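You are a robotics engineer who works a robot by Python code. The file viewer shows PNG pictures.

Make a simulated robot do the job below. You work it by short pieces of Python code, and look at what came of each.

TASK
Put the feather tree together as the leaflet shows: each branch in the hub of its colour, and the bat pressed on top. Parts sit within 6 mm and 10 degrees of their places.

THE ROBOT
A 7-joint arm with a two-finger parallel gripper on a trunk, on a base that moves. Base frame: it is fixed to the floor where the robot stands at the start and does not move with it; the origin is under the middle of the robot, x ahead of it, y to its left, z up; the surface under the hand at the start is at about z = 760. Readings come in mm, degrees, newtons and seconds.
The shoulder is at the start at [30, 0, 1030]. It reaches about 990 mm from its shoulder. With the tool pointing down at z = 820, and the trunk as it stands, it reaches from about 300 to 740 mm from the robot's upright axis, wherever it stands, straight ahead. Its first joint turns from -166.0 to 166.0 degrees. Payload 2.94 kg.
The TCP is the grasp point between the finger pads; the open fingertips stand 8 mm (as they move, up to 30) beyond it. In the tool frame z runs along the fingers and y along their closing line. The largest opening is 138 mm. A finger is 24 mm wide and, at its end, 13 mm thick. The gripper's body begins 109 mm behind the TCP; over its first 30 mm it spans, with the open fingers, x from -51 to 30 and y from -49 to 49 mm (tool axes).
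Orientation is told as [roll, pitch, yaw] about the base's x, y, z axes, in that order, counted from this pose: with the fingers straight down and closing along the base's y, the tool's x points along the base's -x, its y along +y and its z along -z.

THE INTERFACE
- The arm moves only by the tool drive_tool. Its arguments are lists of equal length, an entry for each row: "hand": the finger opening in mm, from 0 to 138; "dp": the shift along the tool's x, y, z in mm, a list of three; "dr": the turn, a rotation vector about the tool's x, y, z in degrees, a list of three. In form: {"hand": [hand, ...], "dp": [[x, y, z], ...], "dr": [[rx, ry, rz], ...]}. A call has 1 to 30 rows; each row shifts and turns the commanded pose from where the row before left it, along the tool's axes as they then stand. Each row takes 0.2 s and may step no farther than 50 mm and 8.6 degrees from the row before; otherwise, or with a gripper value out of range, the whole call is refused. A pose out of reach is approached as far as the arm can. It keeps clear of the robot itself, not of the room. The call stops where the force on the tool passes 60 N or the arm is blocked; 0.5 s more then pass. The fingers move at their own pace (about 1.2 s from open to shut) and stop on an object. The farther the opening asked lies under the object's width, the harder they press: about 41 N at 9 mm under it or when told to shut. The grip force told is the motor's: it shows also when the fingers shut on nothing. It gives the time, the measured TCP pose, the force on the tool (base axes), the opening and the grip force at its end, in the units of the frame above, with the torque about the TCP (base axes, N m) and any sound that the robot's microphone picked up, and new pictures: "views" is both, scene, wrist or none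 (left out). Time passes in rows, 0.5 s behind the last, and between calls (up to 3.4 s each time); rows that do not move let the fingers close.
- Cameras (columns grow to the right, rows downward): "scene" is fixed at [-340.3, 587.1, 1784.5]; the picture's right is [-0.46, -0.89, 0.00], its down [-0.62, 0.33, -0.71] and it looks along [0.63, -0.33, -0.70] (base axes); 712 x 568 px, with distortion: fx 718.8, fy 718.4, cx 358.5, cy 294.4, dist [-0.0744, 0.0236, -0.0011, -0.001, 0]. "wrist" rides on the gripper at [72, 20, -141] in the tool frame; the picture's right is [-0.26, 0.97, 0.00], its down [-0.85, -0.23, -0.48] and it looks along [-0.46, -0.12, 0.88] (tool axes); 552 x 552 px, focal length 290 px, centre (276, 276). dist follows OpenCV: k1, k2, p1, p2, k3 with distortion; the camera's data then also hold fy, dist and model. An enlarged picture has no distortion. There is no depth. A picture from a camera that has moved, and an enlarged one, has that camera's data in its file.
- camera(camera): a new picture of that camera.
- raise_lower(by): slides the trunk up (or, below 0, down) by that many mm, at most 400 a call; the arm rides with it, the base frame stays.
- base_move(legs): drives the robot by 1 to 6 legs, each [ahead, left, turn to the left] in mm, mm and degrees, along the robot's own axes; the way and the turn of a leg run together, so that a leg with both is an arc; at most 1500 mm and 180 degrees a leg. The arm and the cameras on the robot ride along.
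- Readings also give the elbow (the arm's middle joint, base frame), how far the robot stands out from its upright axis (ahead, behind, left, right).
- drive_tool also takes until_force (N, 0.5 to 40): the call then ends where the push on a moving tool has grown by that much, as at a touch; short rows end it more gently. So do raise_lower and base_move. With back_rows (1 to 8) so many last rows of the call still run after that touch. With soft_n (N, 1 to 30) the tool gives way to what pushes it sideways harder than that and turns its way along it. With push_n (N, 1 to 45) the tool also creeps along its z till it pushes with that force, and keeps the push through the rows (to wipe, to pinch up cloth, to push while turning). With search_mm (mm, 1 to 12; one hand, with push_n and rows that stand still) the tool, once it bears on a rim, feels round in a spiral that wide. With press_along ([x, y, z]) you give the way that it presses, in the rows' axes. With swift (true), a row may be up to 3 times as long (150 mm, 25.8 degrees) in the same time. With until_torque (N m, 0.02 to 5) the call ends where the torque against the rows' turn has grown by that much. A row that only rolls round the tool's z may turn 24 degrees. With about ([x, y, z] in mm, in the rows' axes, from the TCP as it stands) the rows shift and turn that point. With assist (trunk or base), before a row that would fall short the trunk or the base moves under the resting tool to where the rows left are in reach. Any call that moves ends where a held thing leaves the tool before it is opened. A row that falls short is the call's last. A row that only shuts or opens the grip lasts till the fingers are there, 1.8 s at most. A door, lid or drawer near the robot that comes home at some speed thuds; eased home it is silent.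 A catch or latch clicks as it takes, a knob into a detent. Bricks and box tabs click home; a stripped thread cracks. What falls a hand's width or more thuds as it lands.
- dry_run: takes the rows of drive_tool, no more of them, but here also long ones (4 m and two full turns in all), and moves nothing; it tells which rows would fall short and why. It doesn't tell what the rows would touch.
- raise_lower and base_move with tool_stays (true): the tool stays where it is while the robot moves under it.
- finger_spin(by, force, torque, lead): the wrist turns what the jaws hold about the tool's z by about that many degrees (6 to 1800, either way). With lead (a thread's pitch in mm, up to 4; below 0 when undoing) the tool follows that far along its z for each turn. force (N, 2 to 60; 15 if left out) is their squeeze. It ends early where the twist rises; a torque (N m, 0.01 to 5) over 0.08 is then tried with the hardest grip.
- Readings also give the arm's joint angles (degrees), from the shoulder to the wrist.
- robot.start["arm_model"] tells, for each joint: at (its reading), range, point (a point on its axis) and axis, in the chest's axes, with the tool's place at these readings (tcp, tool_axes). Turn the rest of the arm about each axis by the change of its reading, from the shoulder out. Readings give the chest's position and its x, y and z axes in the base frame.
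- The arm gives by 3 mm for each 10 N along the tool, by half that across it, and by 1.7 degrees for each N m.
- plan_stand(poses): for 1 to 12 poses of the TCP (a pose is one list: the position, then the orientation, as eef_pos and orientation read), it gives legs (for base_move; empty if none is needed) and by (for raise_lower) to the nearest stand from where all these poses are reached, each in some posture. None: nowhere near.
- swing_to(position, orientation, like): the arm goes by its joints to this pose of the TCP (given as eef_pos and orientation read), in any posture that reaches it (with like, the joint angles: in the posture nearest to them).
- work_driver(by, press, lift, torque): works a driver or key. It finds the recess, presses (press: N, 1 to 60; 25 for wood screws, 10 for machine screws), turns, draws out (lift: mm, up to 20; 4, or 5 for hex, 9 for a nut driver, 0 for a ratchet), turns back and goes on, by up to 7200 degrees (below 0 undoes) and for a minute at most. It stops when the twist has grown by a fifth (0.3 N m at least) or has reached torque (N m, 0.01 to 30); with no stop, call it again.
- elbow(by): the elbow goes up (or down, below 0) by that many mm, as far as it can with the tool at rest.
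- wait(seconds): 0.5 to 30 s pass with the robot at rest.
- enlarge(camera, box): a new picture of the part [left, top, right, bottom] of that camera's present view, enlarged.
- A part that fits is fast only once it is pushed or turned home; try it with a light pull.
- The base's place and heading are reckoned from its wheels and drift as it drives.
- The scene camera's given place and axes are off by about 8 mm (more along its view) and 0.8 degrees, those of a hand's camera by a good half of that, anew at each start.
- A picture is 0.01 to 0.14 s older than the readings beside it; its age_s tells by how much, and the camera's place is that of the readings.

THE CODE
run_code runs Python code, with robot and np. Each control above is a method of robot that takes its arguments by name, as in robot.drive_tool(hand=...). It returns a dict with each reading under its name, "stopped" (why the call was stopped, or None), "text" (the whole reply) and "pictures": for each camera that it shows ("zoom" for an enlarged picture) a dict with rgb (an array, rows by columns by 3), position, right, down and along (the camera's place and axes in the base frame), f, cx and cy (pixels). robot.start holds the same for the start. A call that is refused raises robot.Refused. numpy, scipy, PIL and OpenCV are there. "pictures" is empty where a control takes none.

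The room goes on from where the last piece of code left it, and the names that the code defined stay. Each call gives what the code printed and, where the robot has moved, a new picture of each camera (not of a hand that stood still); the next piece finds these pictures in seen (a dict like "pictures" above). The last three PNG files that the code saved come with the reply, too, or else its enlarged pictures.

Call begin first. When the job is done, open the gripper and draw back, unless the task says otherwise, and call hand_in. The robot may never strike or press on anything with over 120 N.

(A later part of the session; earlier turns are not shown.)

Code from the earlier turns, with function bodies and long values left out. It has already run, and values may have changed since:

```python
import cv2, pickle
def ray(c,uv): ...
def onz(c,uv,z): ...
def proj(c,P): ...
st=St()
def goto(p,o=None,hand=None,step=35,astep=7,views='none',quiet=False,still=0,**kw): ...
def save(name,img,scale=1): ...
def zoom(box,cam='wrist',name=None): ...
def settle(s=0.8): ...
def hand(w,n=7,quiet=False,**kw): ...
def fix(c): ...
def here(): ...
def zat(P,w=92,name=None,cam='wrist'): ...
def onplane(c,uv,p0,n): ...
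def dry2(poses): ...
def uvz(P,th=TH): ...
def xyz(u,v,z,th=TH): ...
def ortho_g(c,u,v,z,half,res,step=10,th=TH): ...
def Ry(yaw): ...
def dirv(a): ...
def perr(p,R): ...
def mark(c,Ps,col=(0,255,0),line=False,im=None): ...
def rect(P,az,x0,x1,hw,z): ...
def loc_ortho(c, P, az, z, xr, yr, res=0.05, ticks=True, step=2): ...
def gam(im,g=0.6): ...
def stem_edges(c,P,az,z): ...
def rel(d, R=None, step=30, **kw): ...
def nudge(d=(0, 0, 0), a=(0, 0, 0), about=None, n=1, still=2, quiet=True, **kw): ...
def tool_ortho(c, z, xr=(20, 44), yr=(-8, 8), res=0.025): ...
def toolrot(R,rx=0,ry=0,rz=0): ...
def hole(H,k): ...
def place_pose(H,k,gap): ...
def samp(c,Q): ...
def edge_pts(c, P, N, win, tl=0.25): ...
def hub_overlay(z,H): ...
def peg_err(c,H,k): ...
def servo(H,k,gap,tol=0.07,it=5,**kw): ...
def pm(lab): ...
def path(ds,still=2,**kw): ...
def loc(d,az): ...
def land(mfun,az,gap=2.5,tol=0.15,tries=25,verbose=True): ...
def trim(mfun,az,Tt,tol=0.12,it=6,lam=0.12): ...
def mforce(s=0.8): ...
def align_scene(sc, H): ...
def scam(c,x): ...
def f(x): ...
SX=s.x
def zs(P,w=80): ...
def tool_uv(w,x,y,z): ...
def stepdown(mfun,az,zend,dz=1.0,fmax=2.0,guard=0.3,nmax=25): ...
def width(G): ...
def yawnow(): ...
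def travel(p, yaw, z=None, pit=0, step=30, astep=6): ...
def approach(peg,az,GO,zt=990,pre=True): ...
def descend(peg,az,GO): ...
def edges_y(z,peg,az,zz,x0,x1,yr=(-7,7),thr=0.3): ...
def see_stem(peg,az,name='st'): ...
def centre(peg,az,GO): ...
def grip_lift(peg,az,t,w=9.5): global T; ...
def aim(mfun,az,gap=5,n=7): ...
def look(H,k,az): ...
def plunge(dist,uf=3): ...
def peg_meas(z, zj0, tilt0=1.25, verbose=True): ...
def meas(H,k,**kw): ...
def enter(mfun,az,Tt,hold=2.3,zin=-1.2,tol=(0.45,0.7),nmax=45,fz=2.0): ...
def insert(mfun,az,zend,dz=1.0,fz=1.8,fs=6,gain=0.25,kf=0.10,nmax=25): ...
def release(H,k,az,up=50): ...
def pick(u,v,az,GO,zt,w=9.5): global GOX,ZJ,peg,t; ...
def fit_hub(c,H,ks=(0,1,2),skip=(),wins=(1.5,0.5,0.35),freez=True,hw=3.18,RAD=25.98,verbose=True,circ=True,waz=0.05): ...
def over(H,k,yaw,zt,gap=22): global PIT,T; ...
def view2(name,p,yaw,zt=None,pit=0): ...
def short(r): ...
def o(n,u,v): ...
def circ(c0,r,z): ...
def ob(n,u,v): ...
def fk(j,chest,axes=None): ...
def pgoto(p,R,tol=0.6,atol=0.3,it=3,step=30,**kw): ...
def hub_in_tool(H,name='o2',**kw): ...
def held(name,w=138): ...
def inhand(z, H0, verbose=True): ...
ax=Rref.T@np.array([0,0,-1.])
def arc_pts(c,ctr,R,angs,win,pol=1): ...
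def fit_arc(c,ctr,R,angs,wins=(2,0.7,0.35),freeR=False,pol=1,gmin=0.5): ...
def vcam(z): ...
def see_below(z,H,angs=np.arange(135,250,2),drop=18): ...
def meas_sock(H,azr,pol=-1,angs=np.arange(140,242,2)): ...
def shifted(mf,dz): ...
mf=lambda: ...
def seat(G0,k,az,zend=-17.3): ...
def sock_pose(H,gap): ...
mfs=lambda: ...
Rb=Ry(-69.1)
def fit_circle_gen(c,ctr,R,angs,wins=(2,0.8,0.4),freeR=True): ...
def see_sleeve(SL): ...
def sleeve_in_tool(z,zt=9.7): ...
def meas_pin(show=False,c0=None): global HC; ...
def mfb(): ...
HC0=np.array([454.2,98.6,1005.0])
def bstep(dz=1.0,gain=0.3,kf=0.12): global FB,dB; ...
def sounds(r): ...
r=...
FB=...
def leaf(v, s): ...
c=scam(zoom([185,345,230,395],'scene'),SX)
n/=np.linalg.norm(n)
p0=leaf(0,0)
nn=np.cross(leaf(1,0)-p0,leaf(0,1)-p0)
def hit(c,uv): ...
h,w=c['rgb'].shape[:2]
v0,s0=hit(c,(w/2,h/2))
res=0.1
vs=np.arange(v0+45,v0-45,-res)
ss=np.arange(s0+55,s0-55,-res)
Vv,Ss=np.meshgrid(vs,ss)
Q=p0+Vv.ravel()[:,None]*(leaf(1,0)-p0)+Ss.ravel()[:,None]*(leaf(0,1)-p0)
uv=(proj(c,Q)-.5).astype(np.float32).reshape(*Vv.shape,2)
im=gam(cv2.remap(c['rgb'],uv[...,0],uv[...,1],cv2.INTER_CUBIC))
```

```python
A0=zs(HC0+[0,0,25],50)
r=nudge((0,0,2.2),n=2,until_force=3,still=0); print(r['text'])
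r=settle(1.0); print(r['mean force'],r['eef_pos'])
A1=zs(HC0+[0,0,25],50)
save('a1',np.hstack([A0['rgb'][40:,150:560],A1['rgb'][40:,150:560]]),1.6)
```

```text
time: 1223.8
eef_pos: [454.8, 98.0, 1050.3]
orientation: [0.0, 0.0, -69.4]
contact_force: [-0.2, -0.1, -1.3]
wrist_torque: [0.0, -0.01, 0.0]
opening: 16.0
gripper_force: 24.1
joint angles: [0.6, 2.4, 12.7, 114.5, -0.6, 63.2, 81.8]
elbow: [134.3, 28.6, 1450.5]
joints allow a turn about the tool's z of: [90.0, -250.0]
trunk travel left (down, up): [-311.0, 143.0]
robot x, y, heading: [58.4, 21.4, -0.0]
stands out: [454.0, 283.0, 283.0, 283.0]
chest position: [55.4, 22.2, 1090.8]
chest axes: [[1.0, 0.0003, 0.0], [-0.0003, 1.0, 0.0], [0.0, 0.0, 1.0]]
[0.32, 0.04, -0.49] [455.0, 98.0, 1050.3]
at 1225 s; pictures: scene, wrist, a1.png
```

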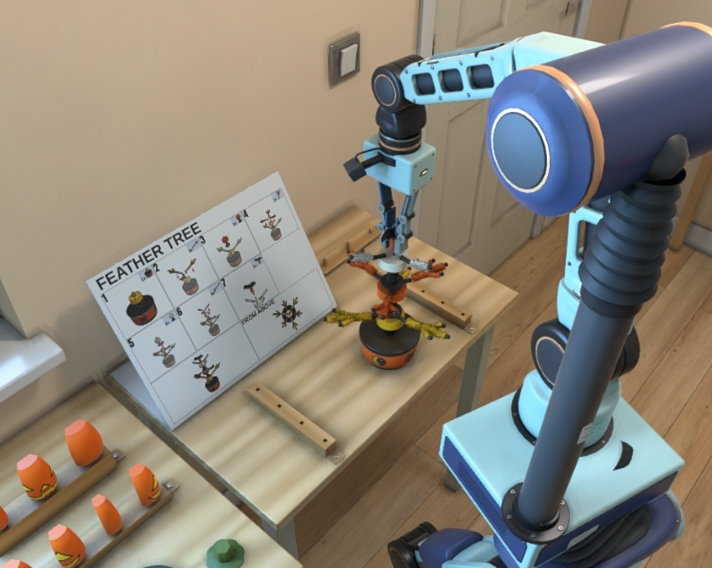

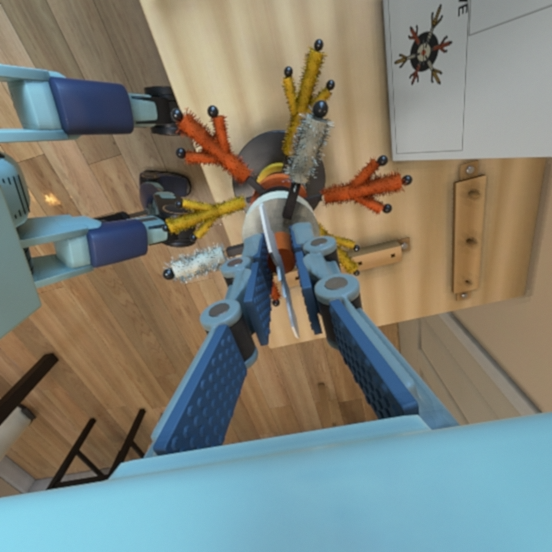

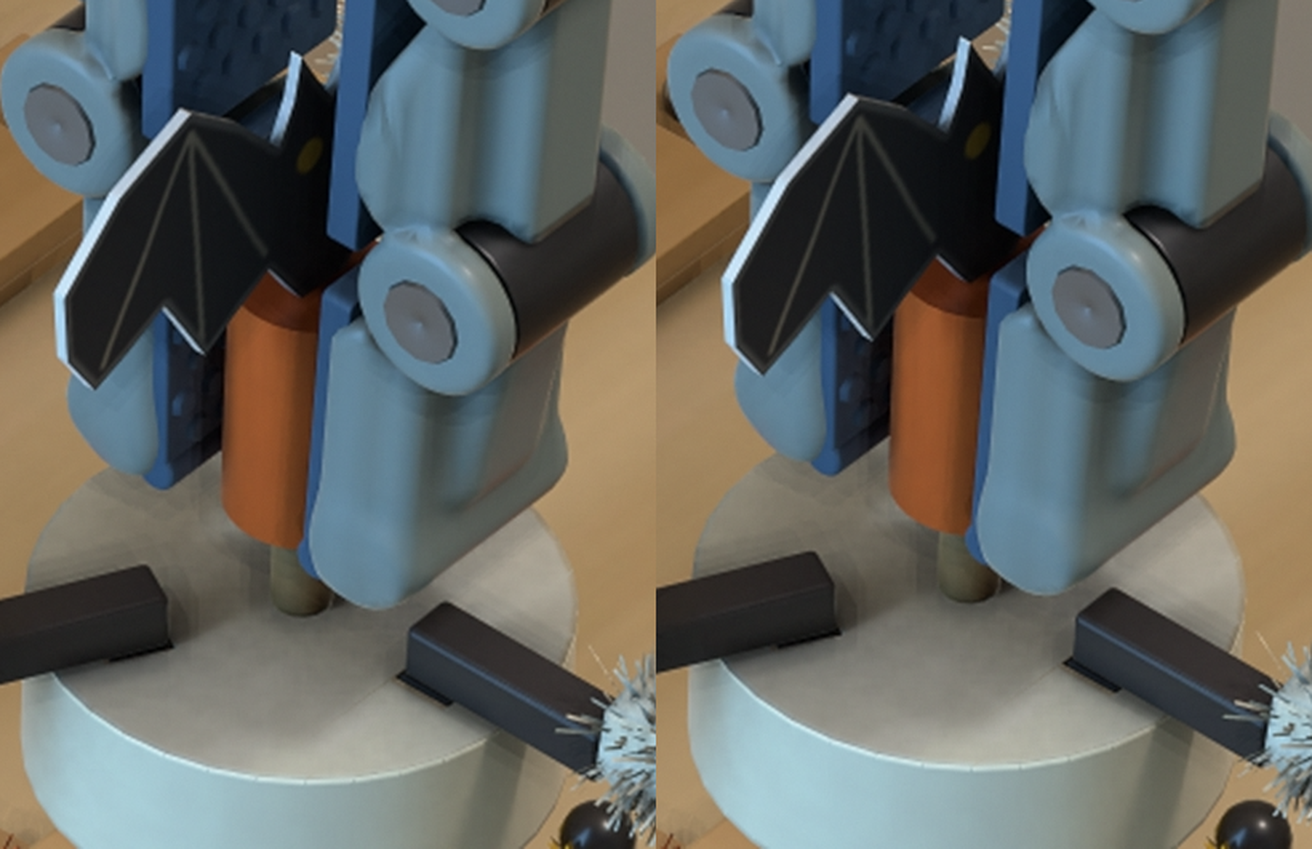

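```python
d,a,c=mfb(); print('tool vs hub',loc(d,20.9),'hub moved',loc(c-HC0,20.9))
B1=zs(HC0+[0,0,-45],50)
FB=mforce()
for i in range(8):
    e=(c-HC0)*[1,1,0]; c_=-0.4*e[:2]*(np.linalg.norm(e)>0.8)+0.12*FB[:2]*(np.hypot(*FB[:2])>0.7)
    nudge((c_[0],c_[1],-1.0),still=0); FB=mforce(); d,a,c=mfb()
    print('  d',loc(d,20.9),'hub moved',loc(c-HC0,20.9),'F',loc(FB,20.9),st.last['eef_pos'])
    if FB[2]>4: break
B2=zs(HC0+[0,0,-45],50)
save('a1',np.hstack([B1['rgb'][:,130:560],B2['rgb'][:,130:560]]),1.5)
```

```text
tool vs hub [  0.    -0.24 -21.8 ] hub moved [-0.05  0.64  2.07]
  d [  0.02  -0.2  -21.62] hub moved [-0.01  0.16  0.98] F [-0.13 -0.24 -0.74] [454.7, 98.1, 1048.1]
  d [ -0.    -0.22 -21.68] hub moved [-0.24  0.39  0.17] F [ 0.1  -0.04  1.59] [454.7, 97.6, 1047.6]
  d [ -0.01  -0.26 -21.87] hub moved [-0.31  0.36  0.38] F [ 0.01 -0.05  2.57] [454.7, 97.6, 1047.6]
  d [ -0.04  -0.2  -21.7 ] hub moved [0.07 0.54 0.46] F [ 0.48 -0.3   4.7 ] [454.2, 97.9, 1047.6]
at 1230 s; pictures: scene, wrist, a1.png
```

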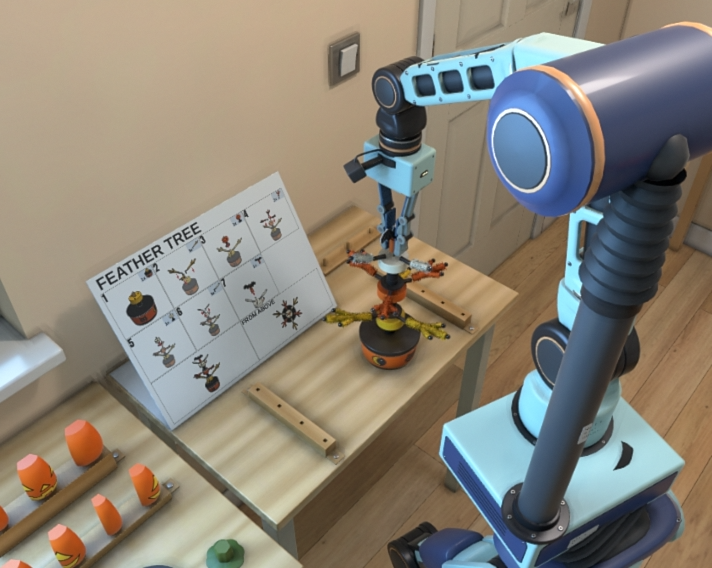

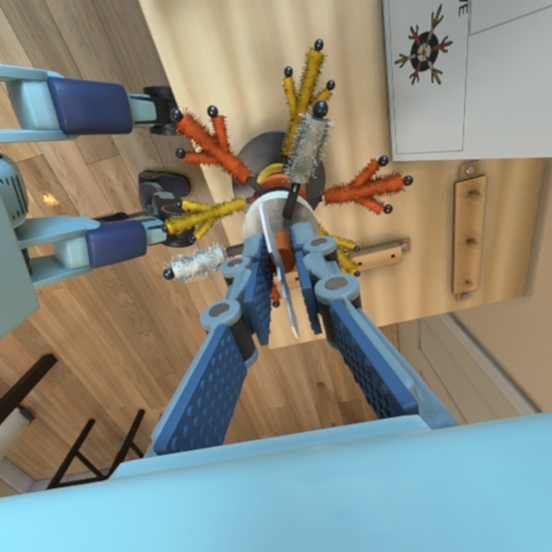

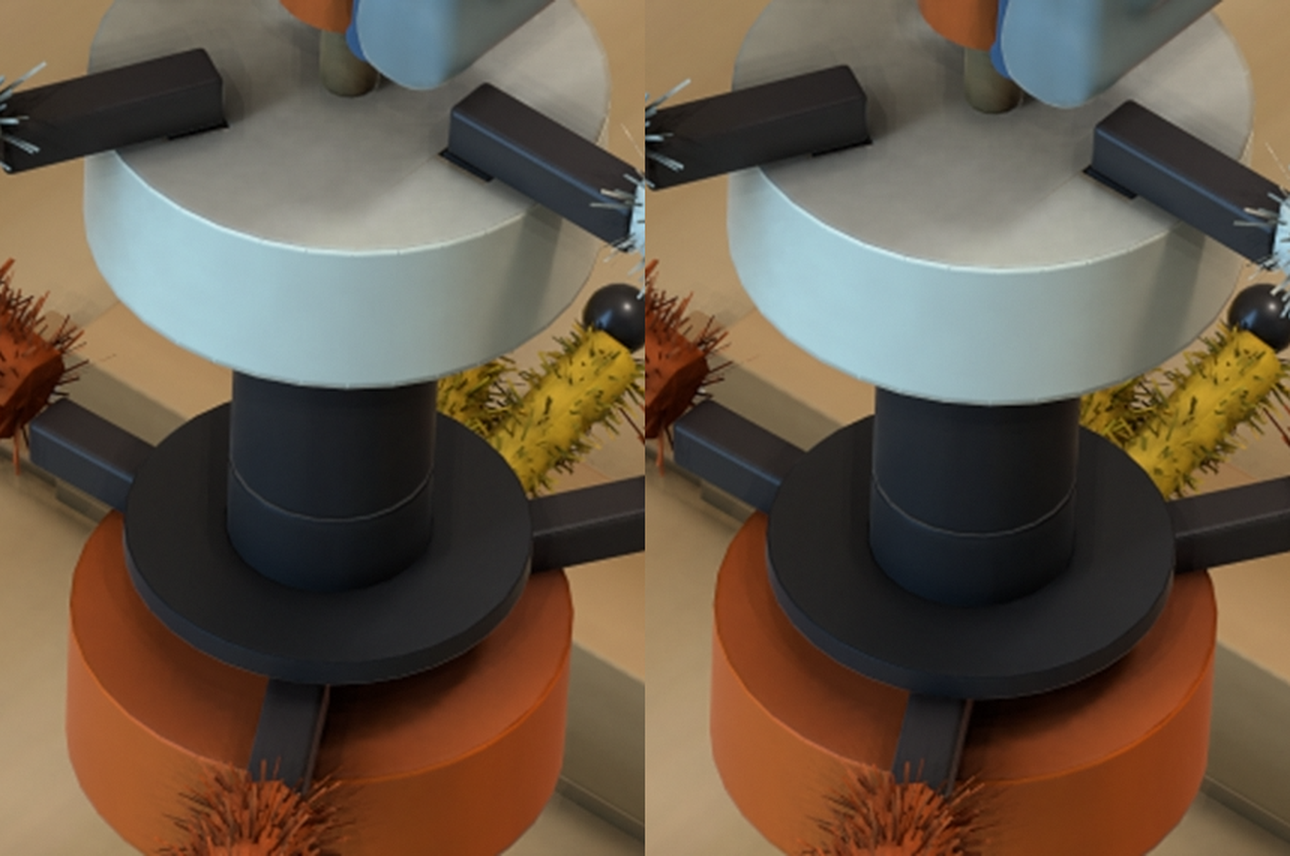

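```python
for i in range(6):
    c_=0.12*FB[:2]*(np.hypot(*FB[:2])>0.7)
    nudge((c_[0],c_[1],-1.2),still=0); FB=mforce(0.7); print(loc(FB,20.9))
    if FB[2]>12.5 or np.hypot(*FB[:2])>2.5: break
print(loc(mfb()[0],20.9))
for i in range(9):
    FB=mforce(0.6); print(loc(FB,20.9), st.last['eef_pos'])
    if FB[2]<3.5: break
    nudge((0,0,min(2.0,max(0.7,(FB[2]-2)*0.3))),still=0)
hand(20,4,quiet=True); r=settle(0.6); print(r['opening'],r['mean force'])
hand(30,4,quiet=True); r=settle(0.6); print(r['opening'],r['mean force'])
save('a1',zs(HC0+[0,0,25],50)['rgb'],1.3)
save('a2',zat(st.p+st.R@[0,0,18],130)['rgb'],1.3)
```

```text
[-0.21 -0.18  7.23]
[-0.28 -0.13  9.18]
[ 0.2  -0.75 11.67]
[-0.33 -0.57 13.93]
[ -0.01  -0.22 -21.74]
[-0.62 -0.45 13.79] [454.6, 97.8, 1047.5]
[-0.53 -0.26 11.29] [454.7, 97.7, 1047.6]
[ 0.42 -0.04  6.57] [454.8, 97.7, 1047.6]
[-0.    0.11  4.66] [454.8, 97.7, 1047.6]
[ 0.   -0.14  2.29] [454.7, 97.7, 1047.6]
19.6 [0.24, -0.06, 0.31]
30.2 [-0.02, 0.14, 0.14]
at 1243 s; pictures: scene, wrist, a1.png, a2.png
```

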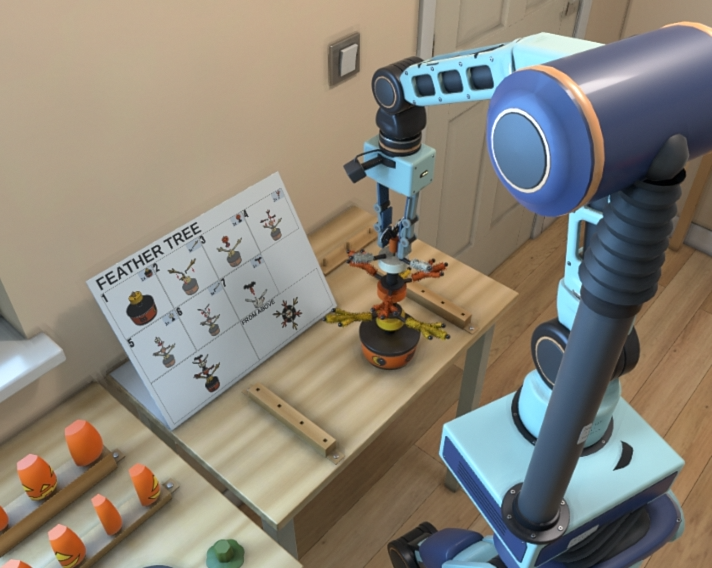

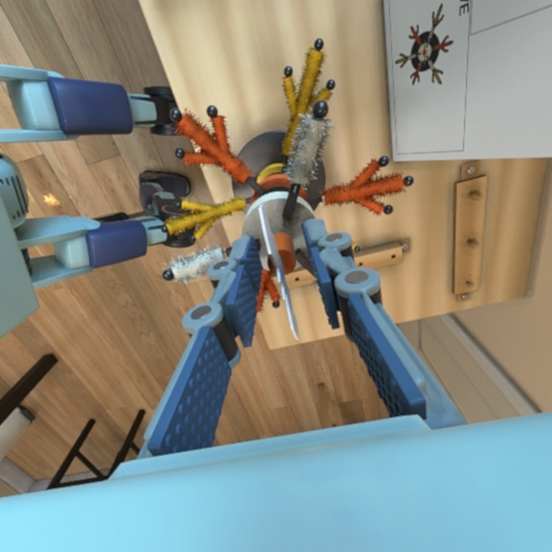

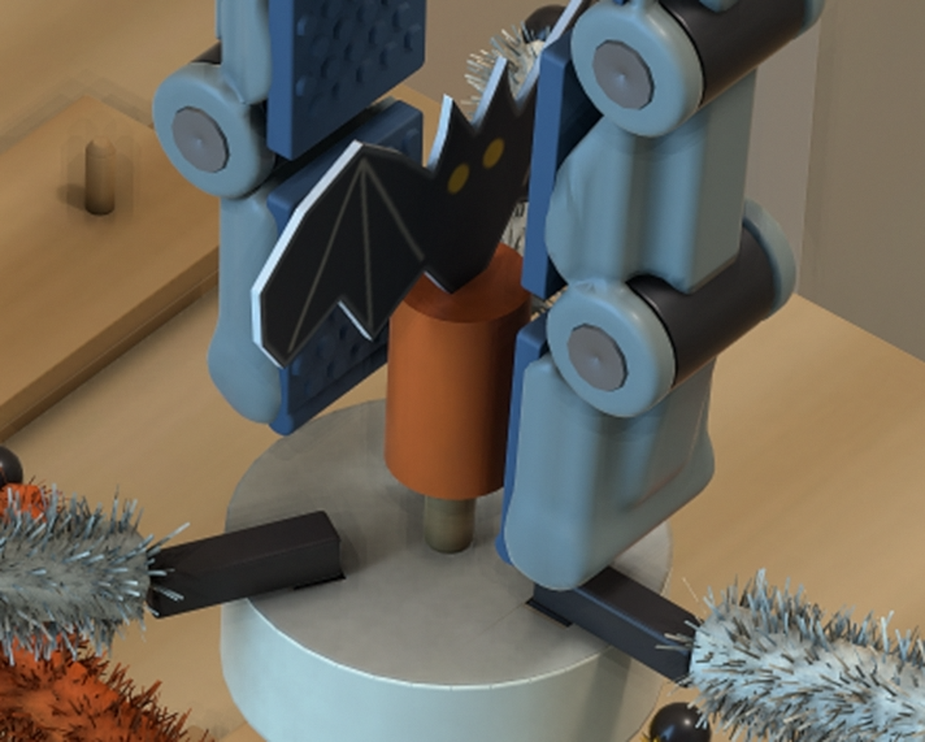

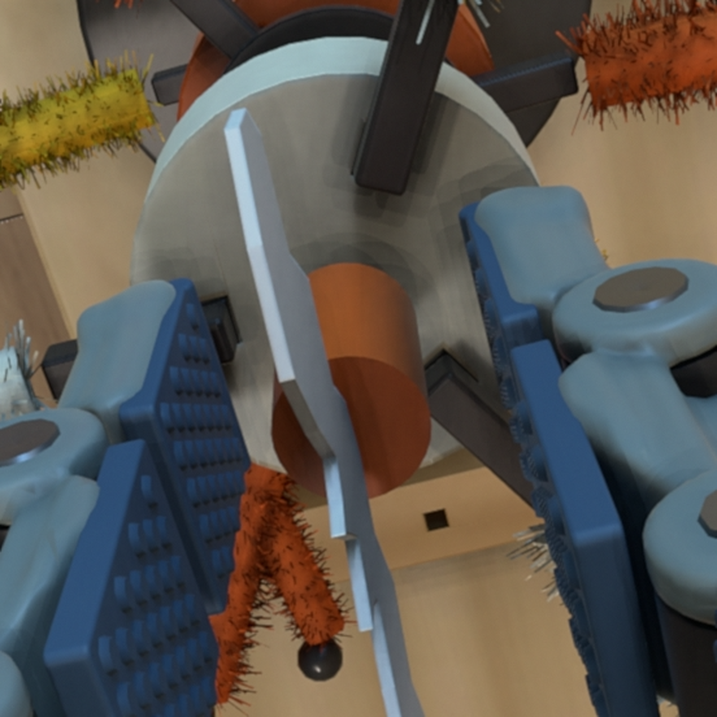

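```python
r=nudge((0,0,95),n=10,until_force=4,still=0); print(r['stopped']); settle(); here()
pgoto(np.array([454.3,98.4,1150])-Rb@[68.8,14.9,0]+dirv(-69.1)*15,Rb,it=1,step=15)
top=zat(HC0+[0,0,-60],330,'top'); save('a1',top['rgb'],1.7)
topb=zat(HC0+[0,0,30],150,'topb'); save('a2',topb['rgb'],1.4)
save('a3',zs(HC0+[0,0,-85],190)['rgb'],1.6)
```

```text
None
pgoto it 0 err [-0.67 -0.4   0.74] [0.   0.14 0.38] F [0.8, -0.2, -0.5] j [6.6, 0.0, 5.8, 100.4, 0.0, 79.5, 68.7]
at 1250 s; pictures: scene, wrist, a1.png, a2.png, a3.png
```

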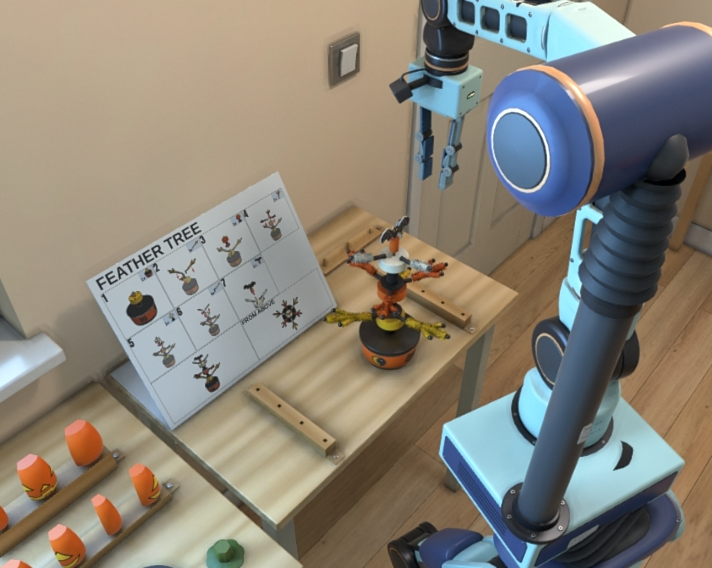

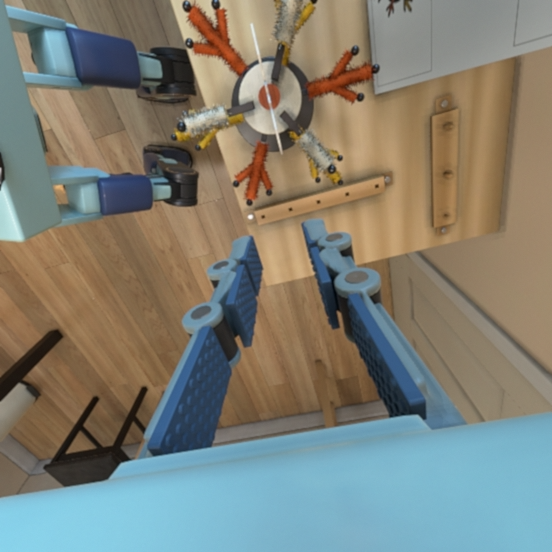

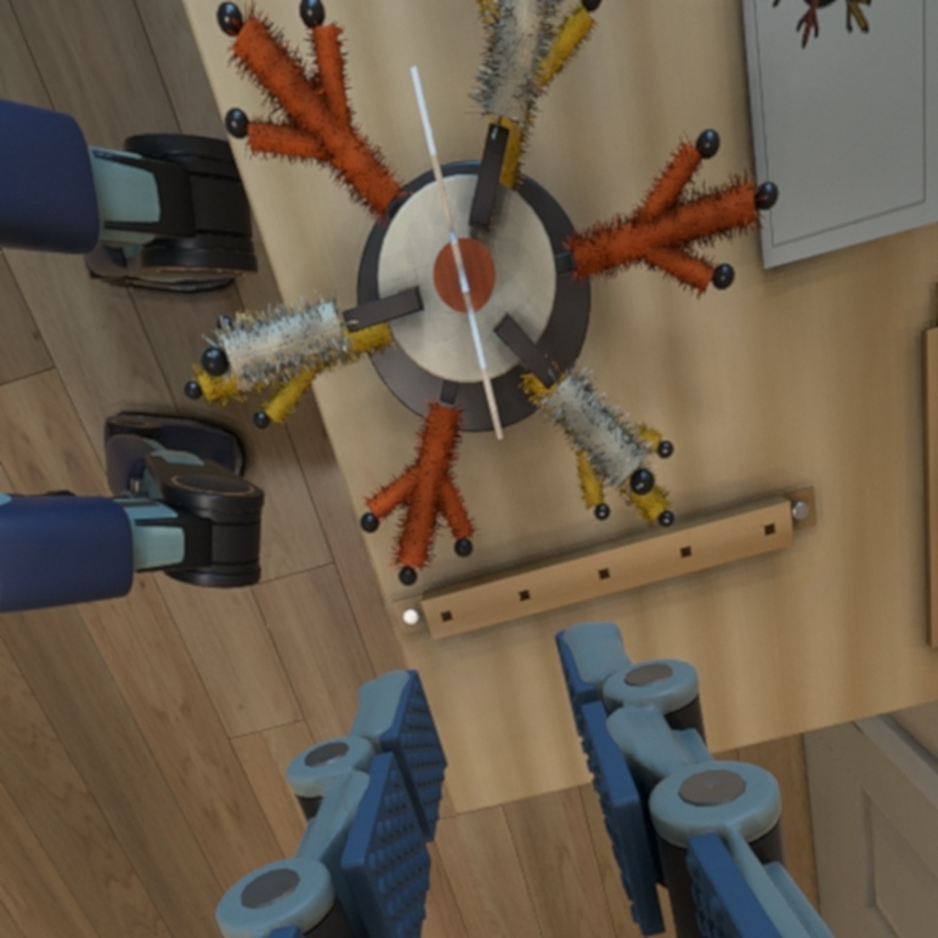

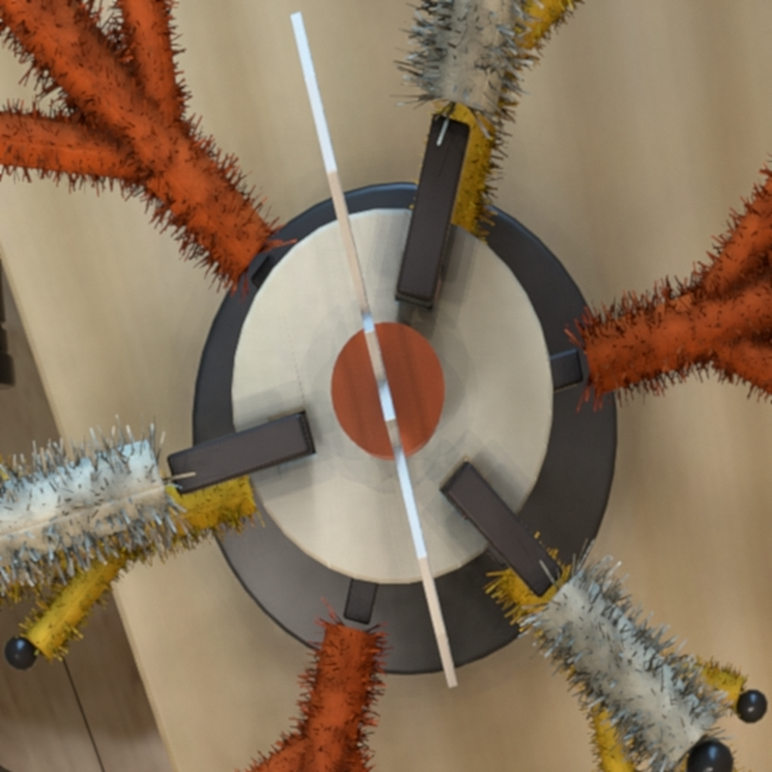

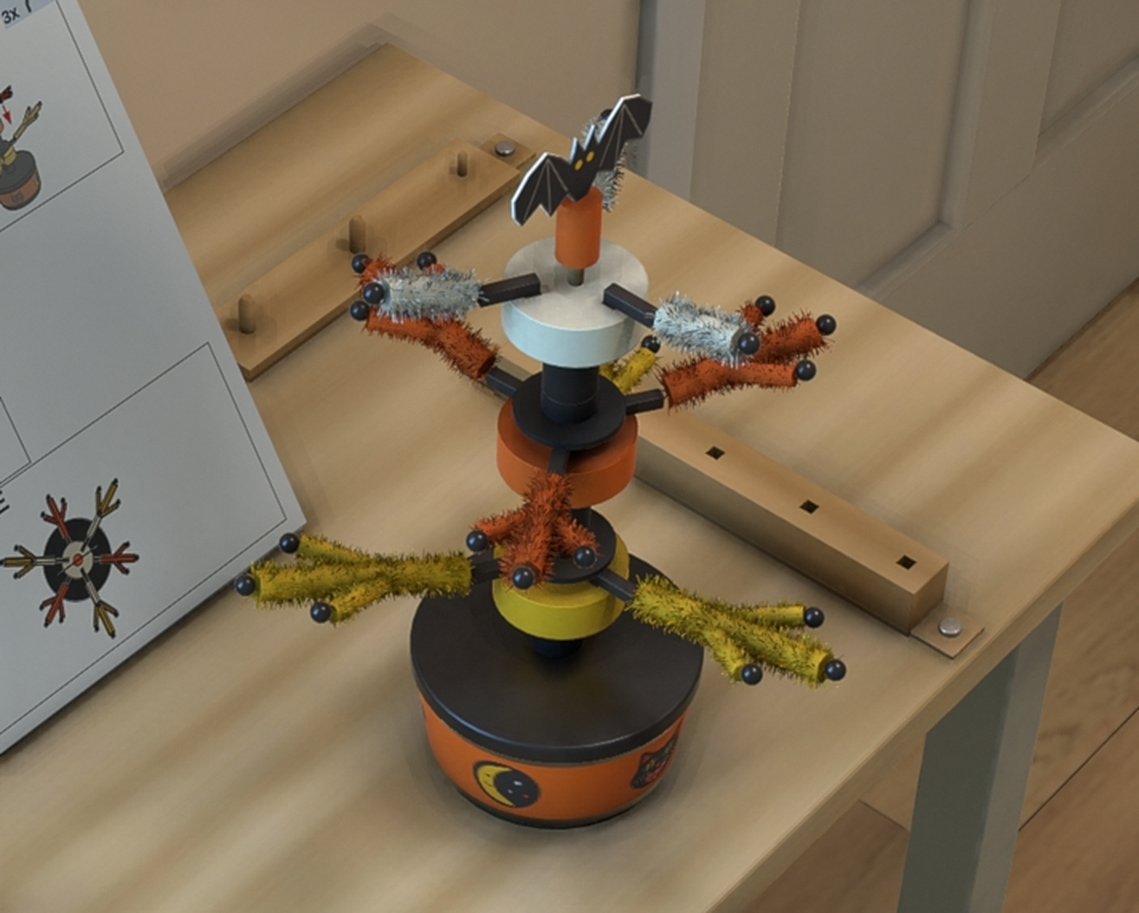

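```python
a=onz(topb,(296/1.4,13/1.4),1058); b=onz(topb,(452/1.4,686/1.4),1058); a=np.ravel(a); b=np.ravel(b)
print('bat plane az',np.degrees(np.arctan2(*(a-b)[1::-1])),'span',np.linalg.norm(a-b),'middle',(a+b)/2)
# whole tree from higher up
pgoto(np.array([454.3,98.4,1215])-Rb@[68.8,14.9,0]+dirv(110.9)*45,Rb,it=1,step=15)
top=zat(HC0+[0,0,-60],260,'top2')
ax=np.array([454.3,98.7])
im=top['rgb'].copy()
for zz,rr,azs,col in ((957,104,(21,141,261),(0,255,0)),(1030,76,(81,201,321),(0,255,255)),(897,137,(81,201,321),(255,0,255))):
    for az_ in azs:
        P=np.array([[*(ax+dirv(az_)[:2]*rr*f),zz-(1-f)*rr*0.3] for f in (0.85,1.12)]); im=mark(top,P,col=col,line=True,im=im)
save('a1',im,1.8)
```

```text
bat plane az 110.06501075194599 span 76.71468489907642 middle [ 454.16   98.25 1058.  ]
t 1252.0 pos [459.9, 41.4, 1179.8] ori [0.0, 0.0, -69.0] F [0.4, 0.3, -0.5] T [0.01, -0.01, 0.03] open 30.1 gf 0.3 stopped stopped in row 5: the arm was blocked (arm near the robot's body); the commanded pose is now the measured one
   > joints allow a turn about the tool's z of: [70.0, -240.0]
   > stops so far: 1
   > stopped in row 5: the arm was blocked (arm near the robot's body); the commanded pose is now the measured one
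Traceback (most recent call last):
  File "code126", line 4, in <module>
    pgoto(np.array([454.3,98.4,1215])-Rb@[68.8,14.9,0]+dirv(110.9)*45,Rb,it=1,step=15)
    ~~~~~^^^^^^^^^^^^^^^^^^^^^^^^^^^^^^^^^^^^^^^^^^^^^^^^^^^^^^^^^^^^^^^^^^^^^^^^^^^^^
  File "code63", line 8, in pgoto
    if r['stopped']: raise Exception('stopped '+str(r['stopped']))
                     ^^^^^^^^^^^^^^^^^^^^^^^^^^^^^^^^^^^^^^^^^^^^^
Exception: stopped stopped in row 5: the arm was blocked (arm near the robot's body); the commanded pose is now the measured one
at 1252 s; pictures: scene, wrist
```

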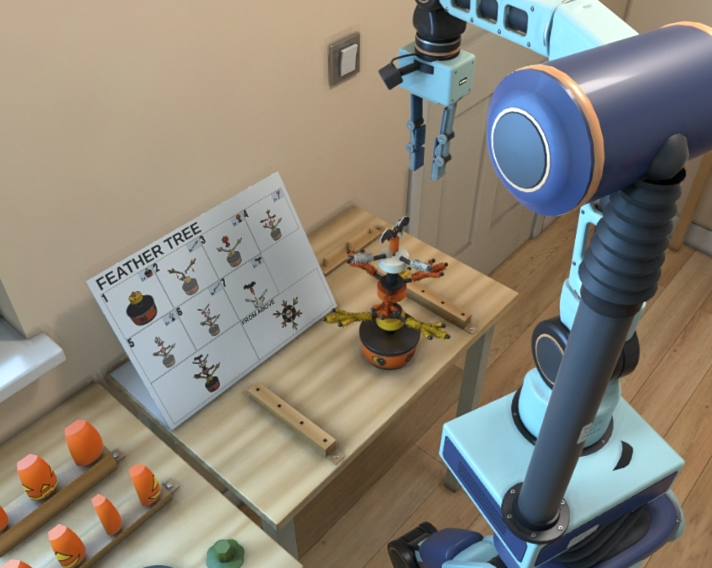

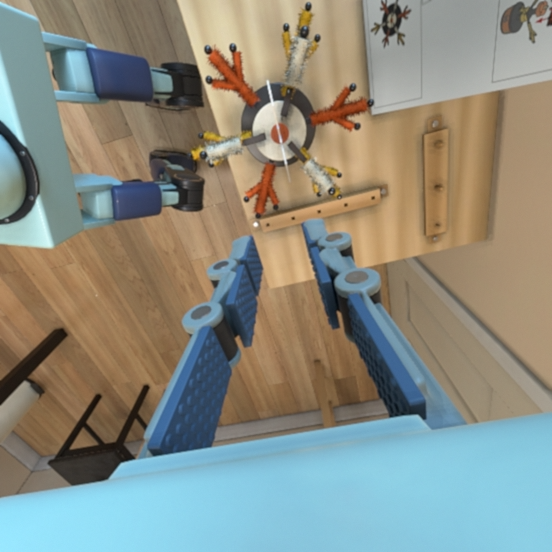

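```python
here(); print(st.last['joint angles'],st.last['elbow'])
top=zat(HC0+[0,0,-60],260,'top2')
ax=np.array([454.3,98.7])
im=top['rgb'].copy()
for zz,rr,azs,col in ((957,104,(21,141,261),(0,255,0)),(1030,76,(81,201,321),(0,255,255)),(897,137,(81,201,321),(255,0,255))):
    for az_ in azs:
        P=np.array([[*(ax+dirv(az_)[:2]*rr*f),zz-(1-f)*rr*0.3] for f in (0.85,1.12)]); im=mark(top,P,col=col,line=True,im=im)
save('a1',im,1.9)
```

```text
[4.8, -1.7, 7.5, 97.1, 0.3, 84.7, 71.6] [108.0, 24.4, 1448.5]
at 1252 s; pictures: a1.png
```

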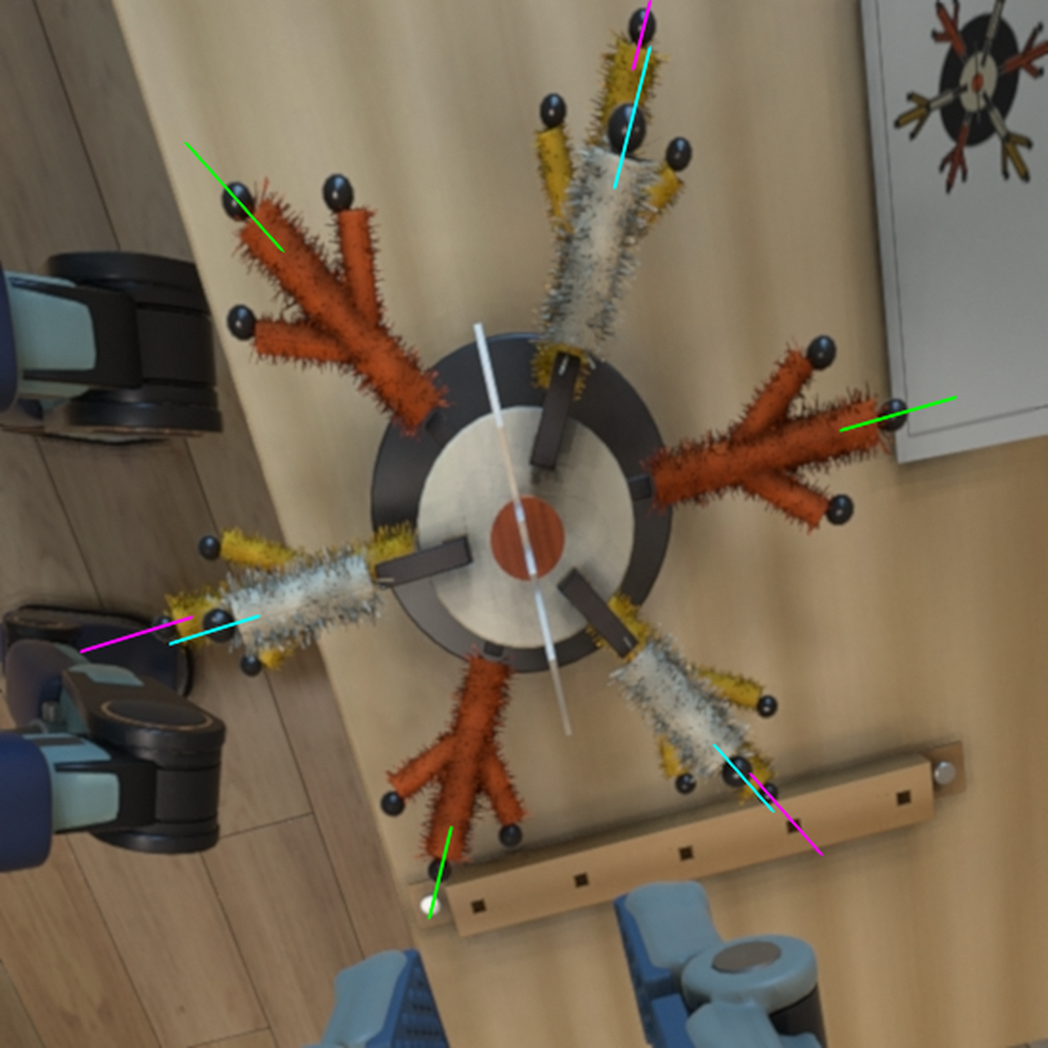

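```python
q=xyz(450,-330,1130); dry2([(q,[0,0,-69.1])])
r=goto(q,Rb,step=15,quiet=True); print(r['stopped'])
hand(100,6,quiet=True); r=settle(3.0); print(r['text'])
save('a1',zs(HC0+[0,0,-85],190)['rgb'],1.6)
```

```text
every row is in reach
None
time: 1260.3
eef_pos: [539.4, -147.6, 1131.6]
orientation: [0.0, 0.1, -69.0]
contact_force: [-0.4, 0.2, 0.5]
mean force: [-0.1, -0.02, 0.0]
wrist_torque: [-0.04, 0.02, -0.01]
opening: 100.3
gripper_force: 0.1
joint angles: [18.0, 16.3, -3.3, 83.2, 1.0, 80.6, 47.7]
elbow: [209.9, -20.6, 1428.9]
trunk travel left (down, up): [-311.0, 143.0]
robot x, y, heading: [58.4, 21.4, -0.0]
stands out: [555.0, 283.0, 283.0, 283.0]
chest position: [56.3, 20.3, 1089.4]
chest axes: [[1.0, 0.0003, 0.0], [-0.0003, 1.0, 0.0], [0.0, 0.0, 1.0]]
stops so far: 1
at 1260 s; pictures: scene, wrist, a1.png
```

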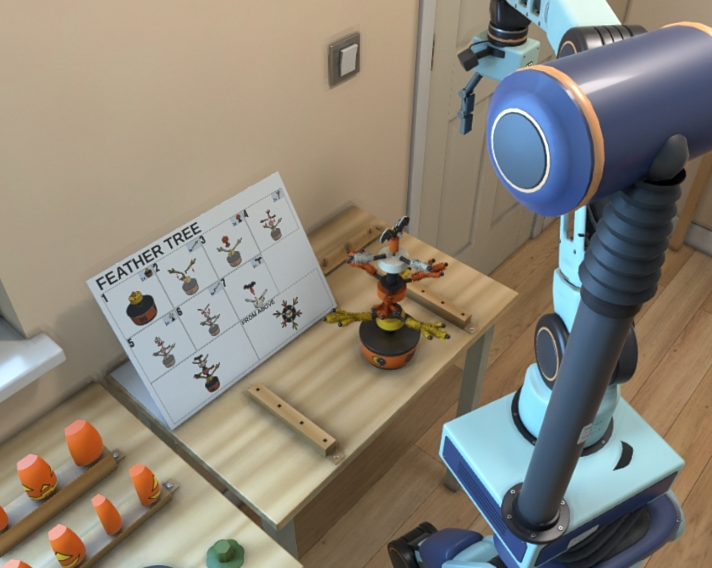

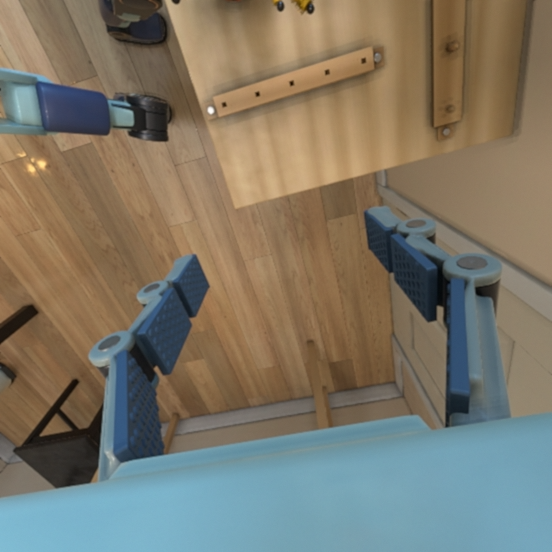

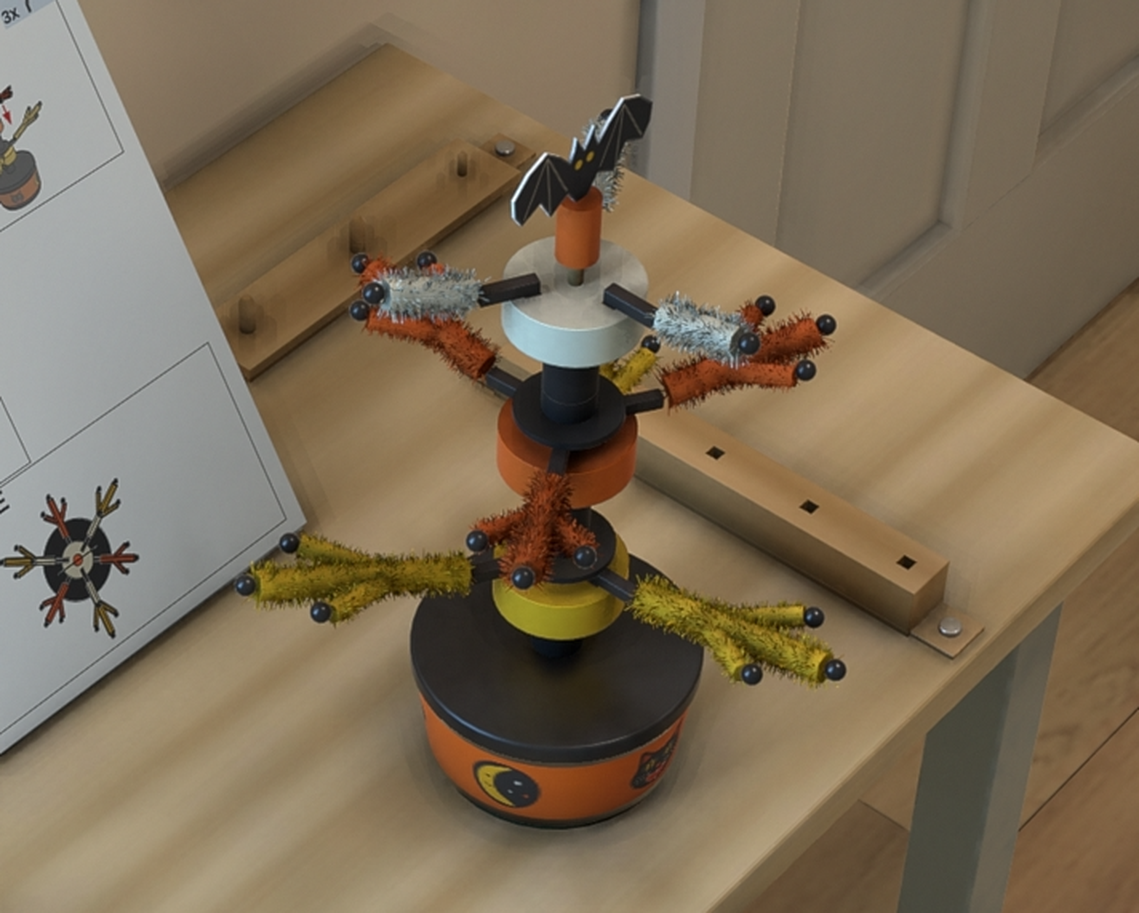

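Request:
hand_in()

```text
Handed in.
```

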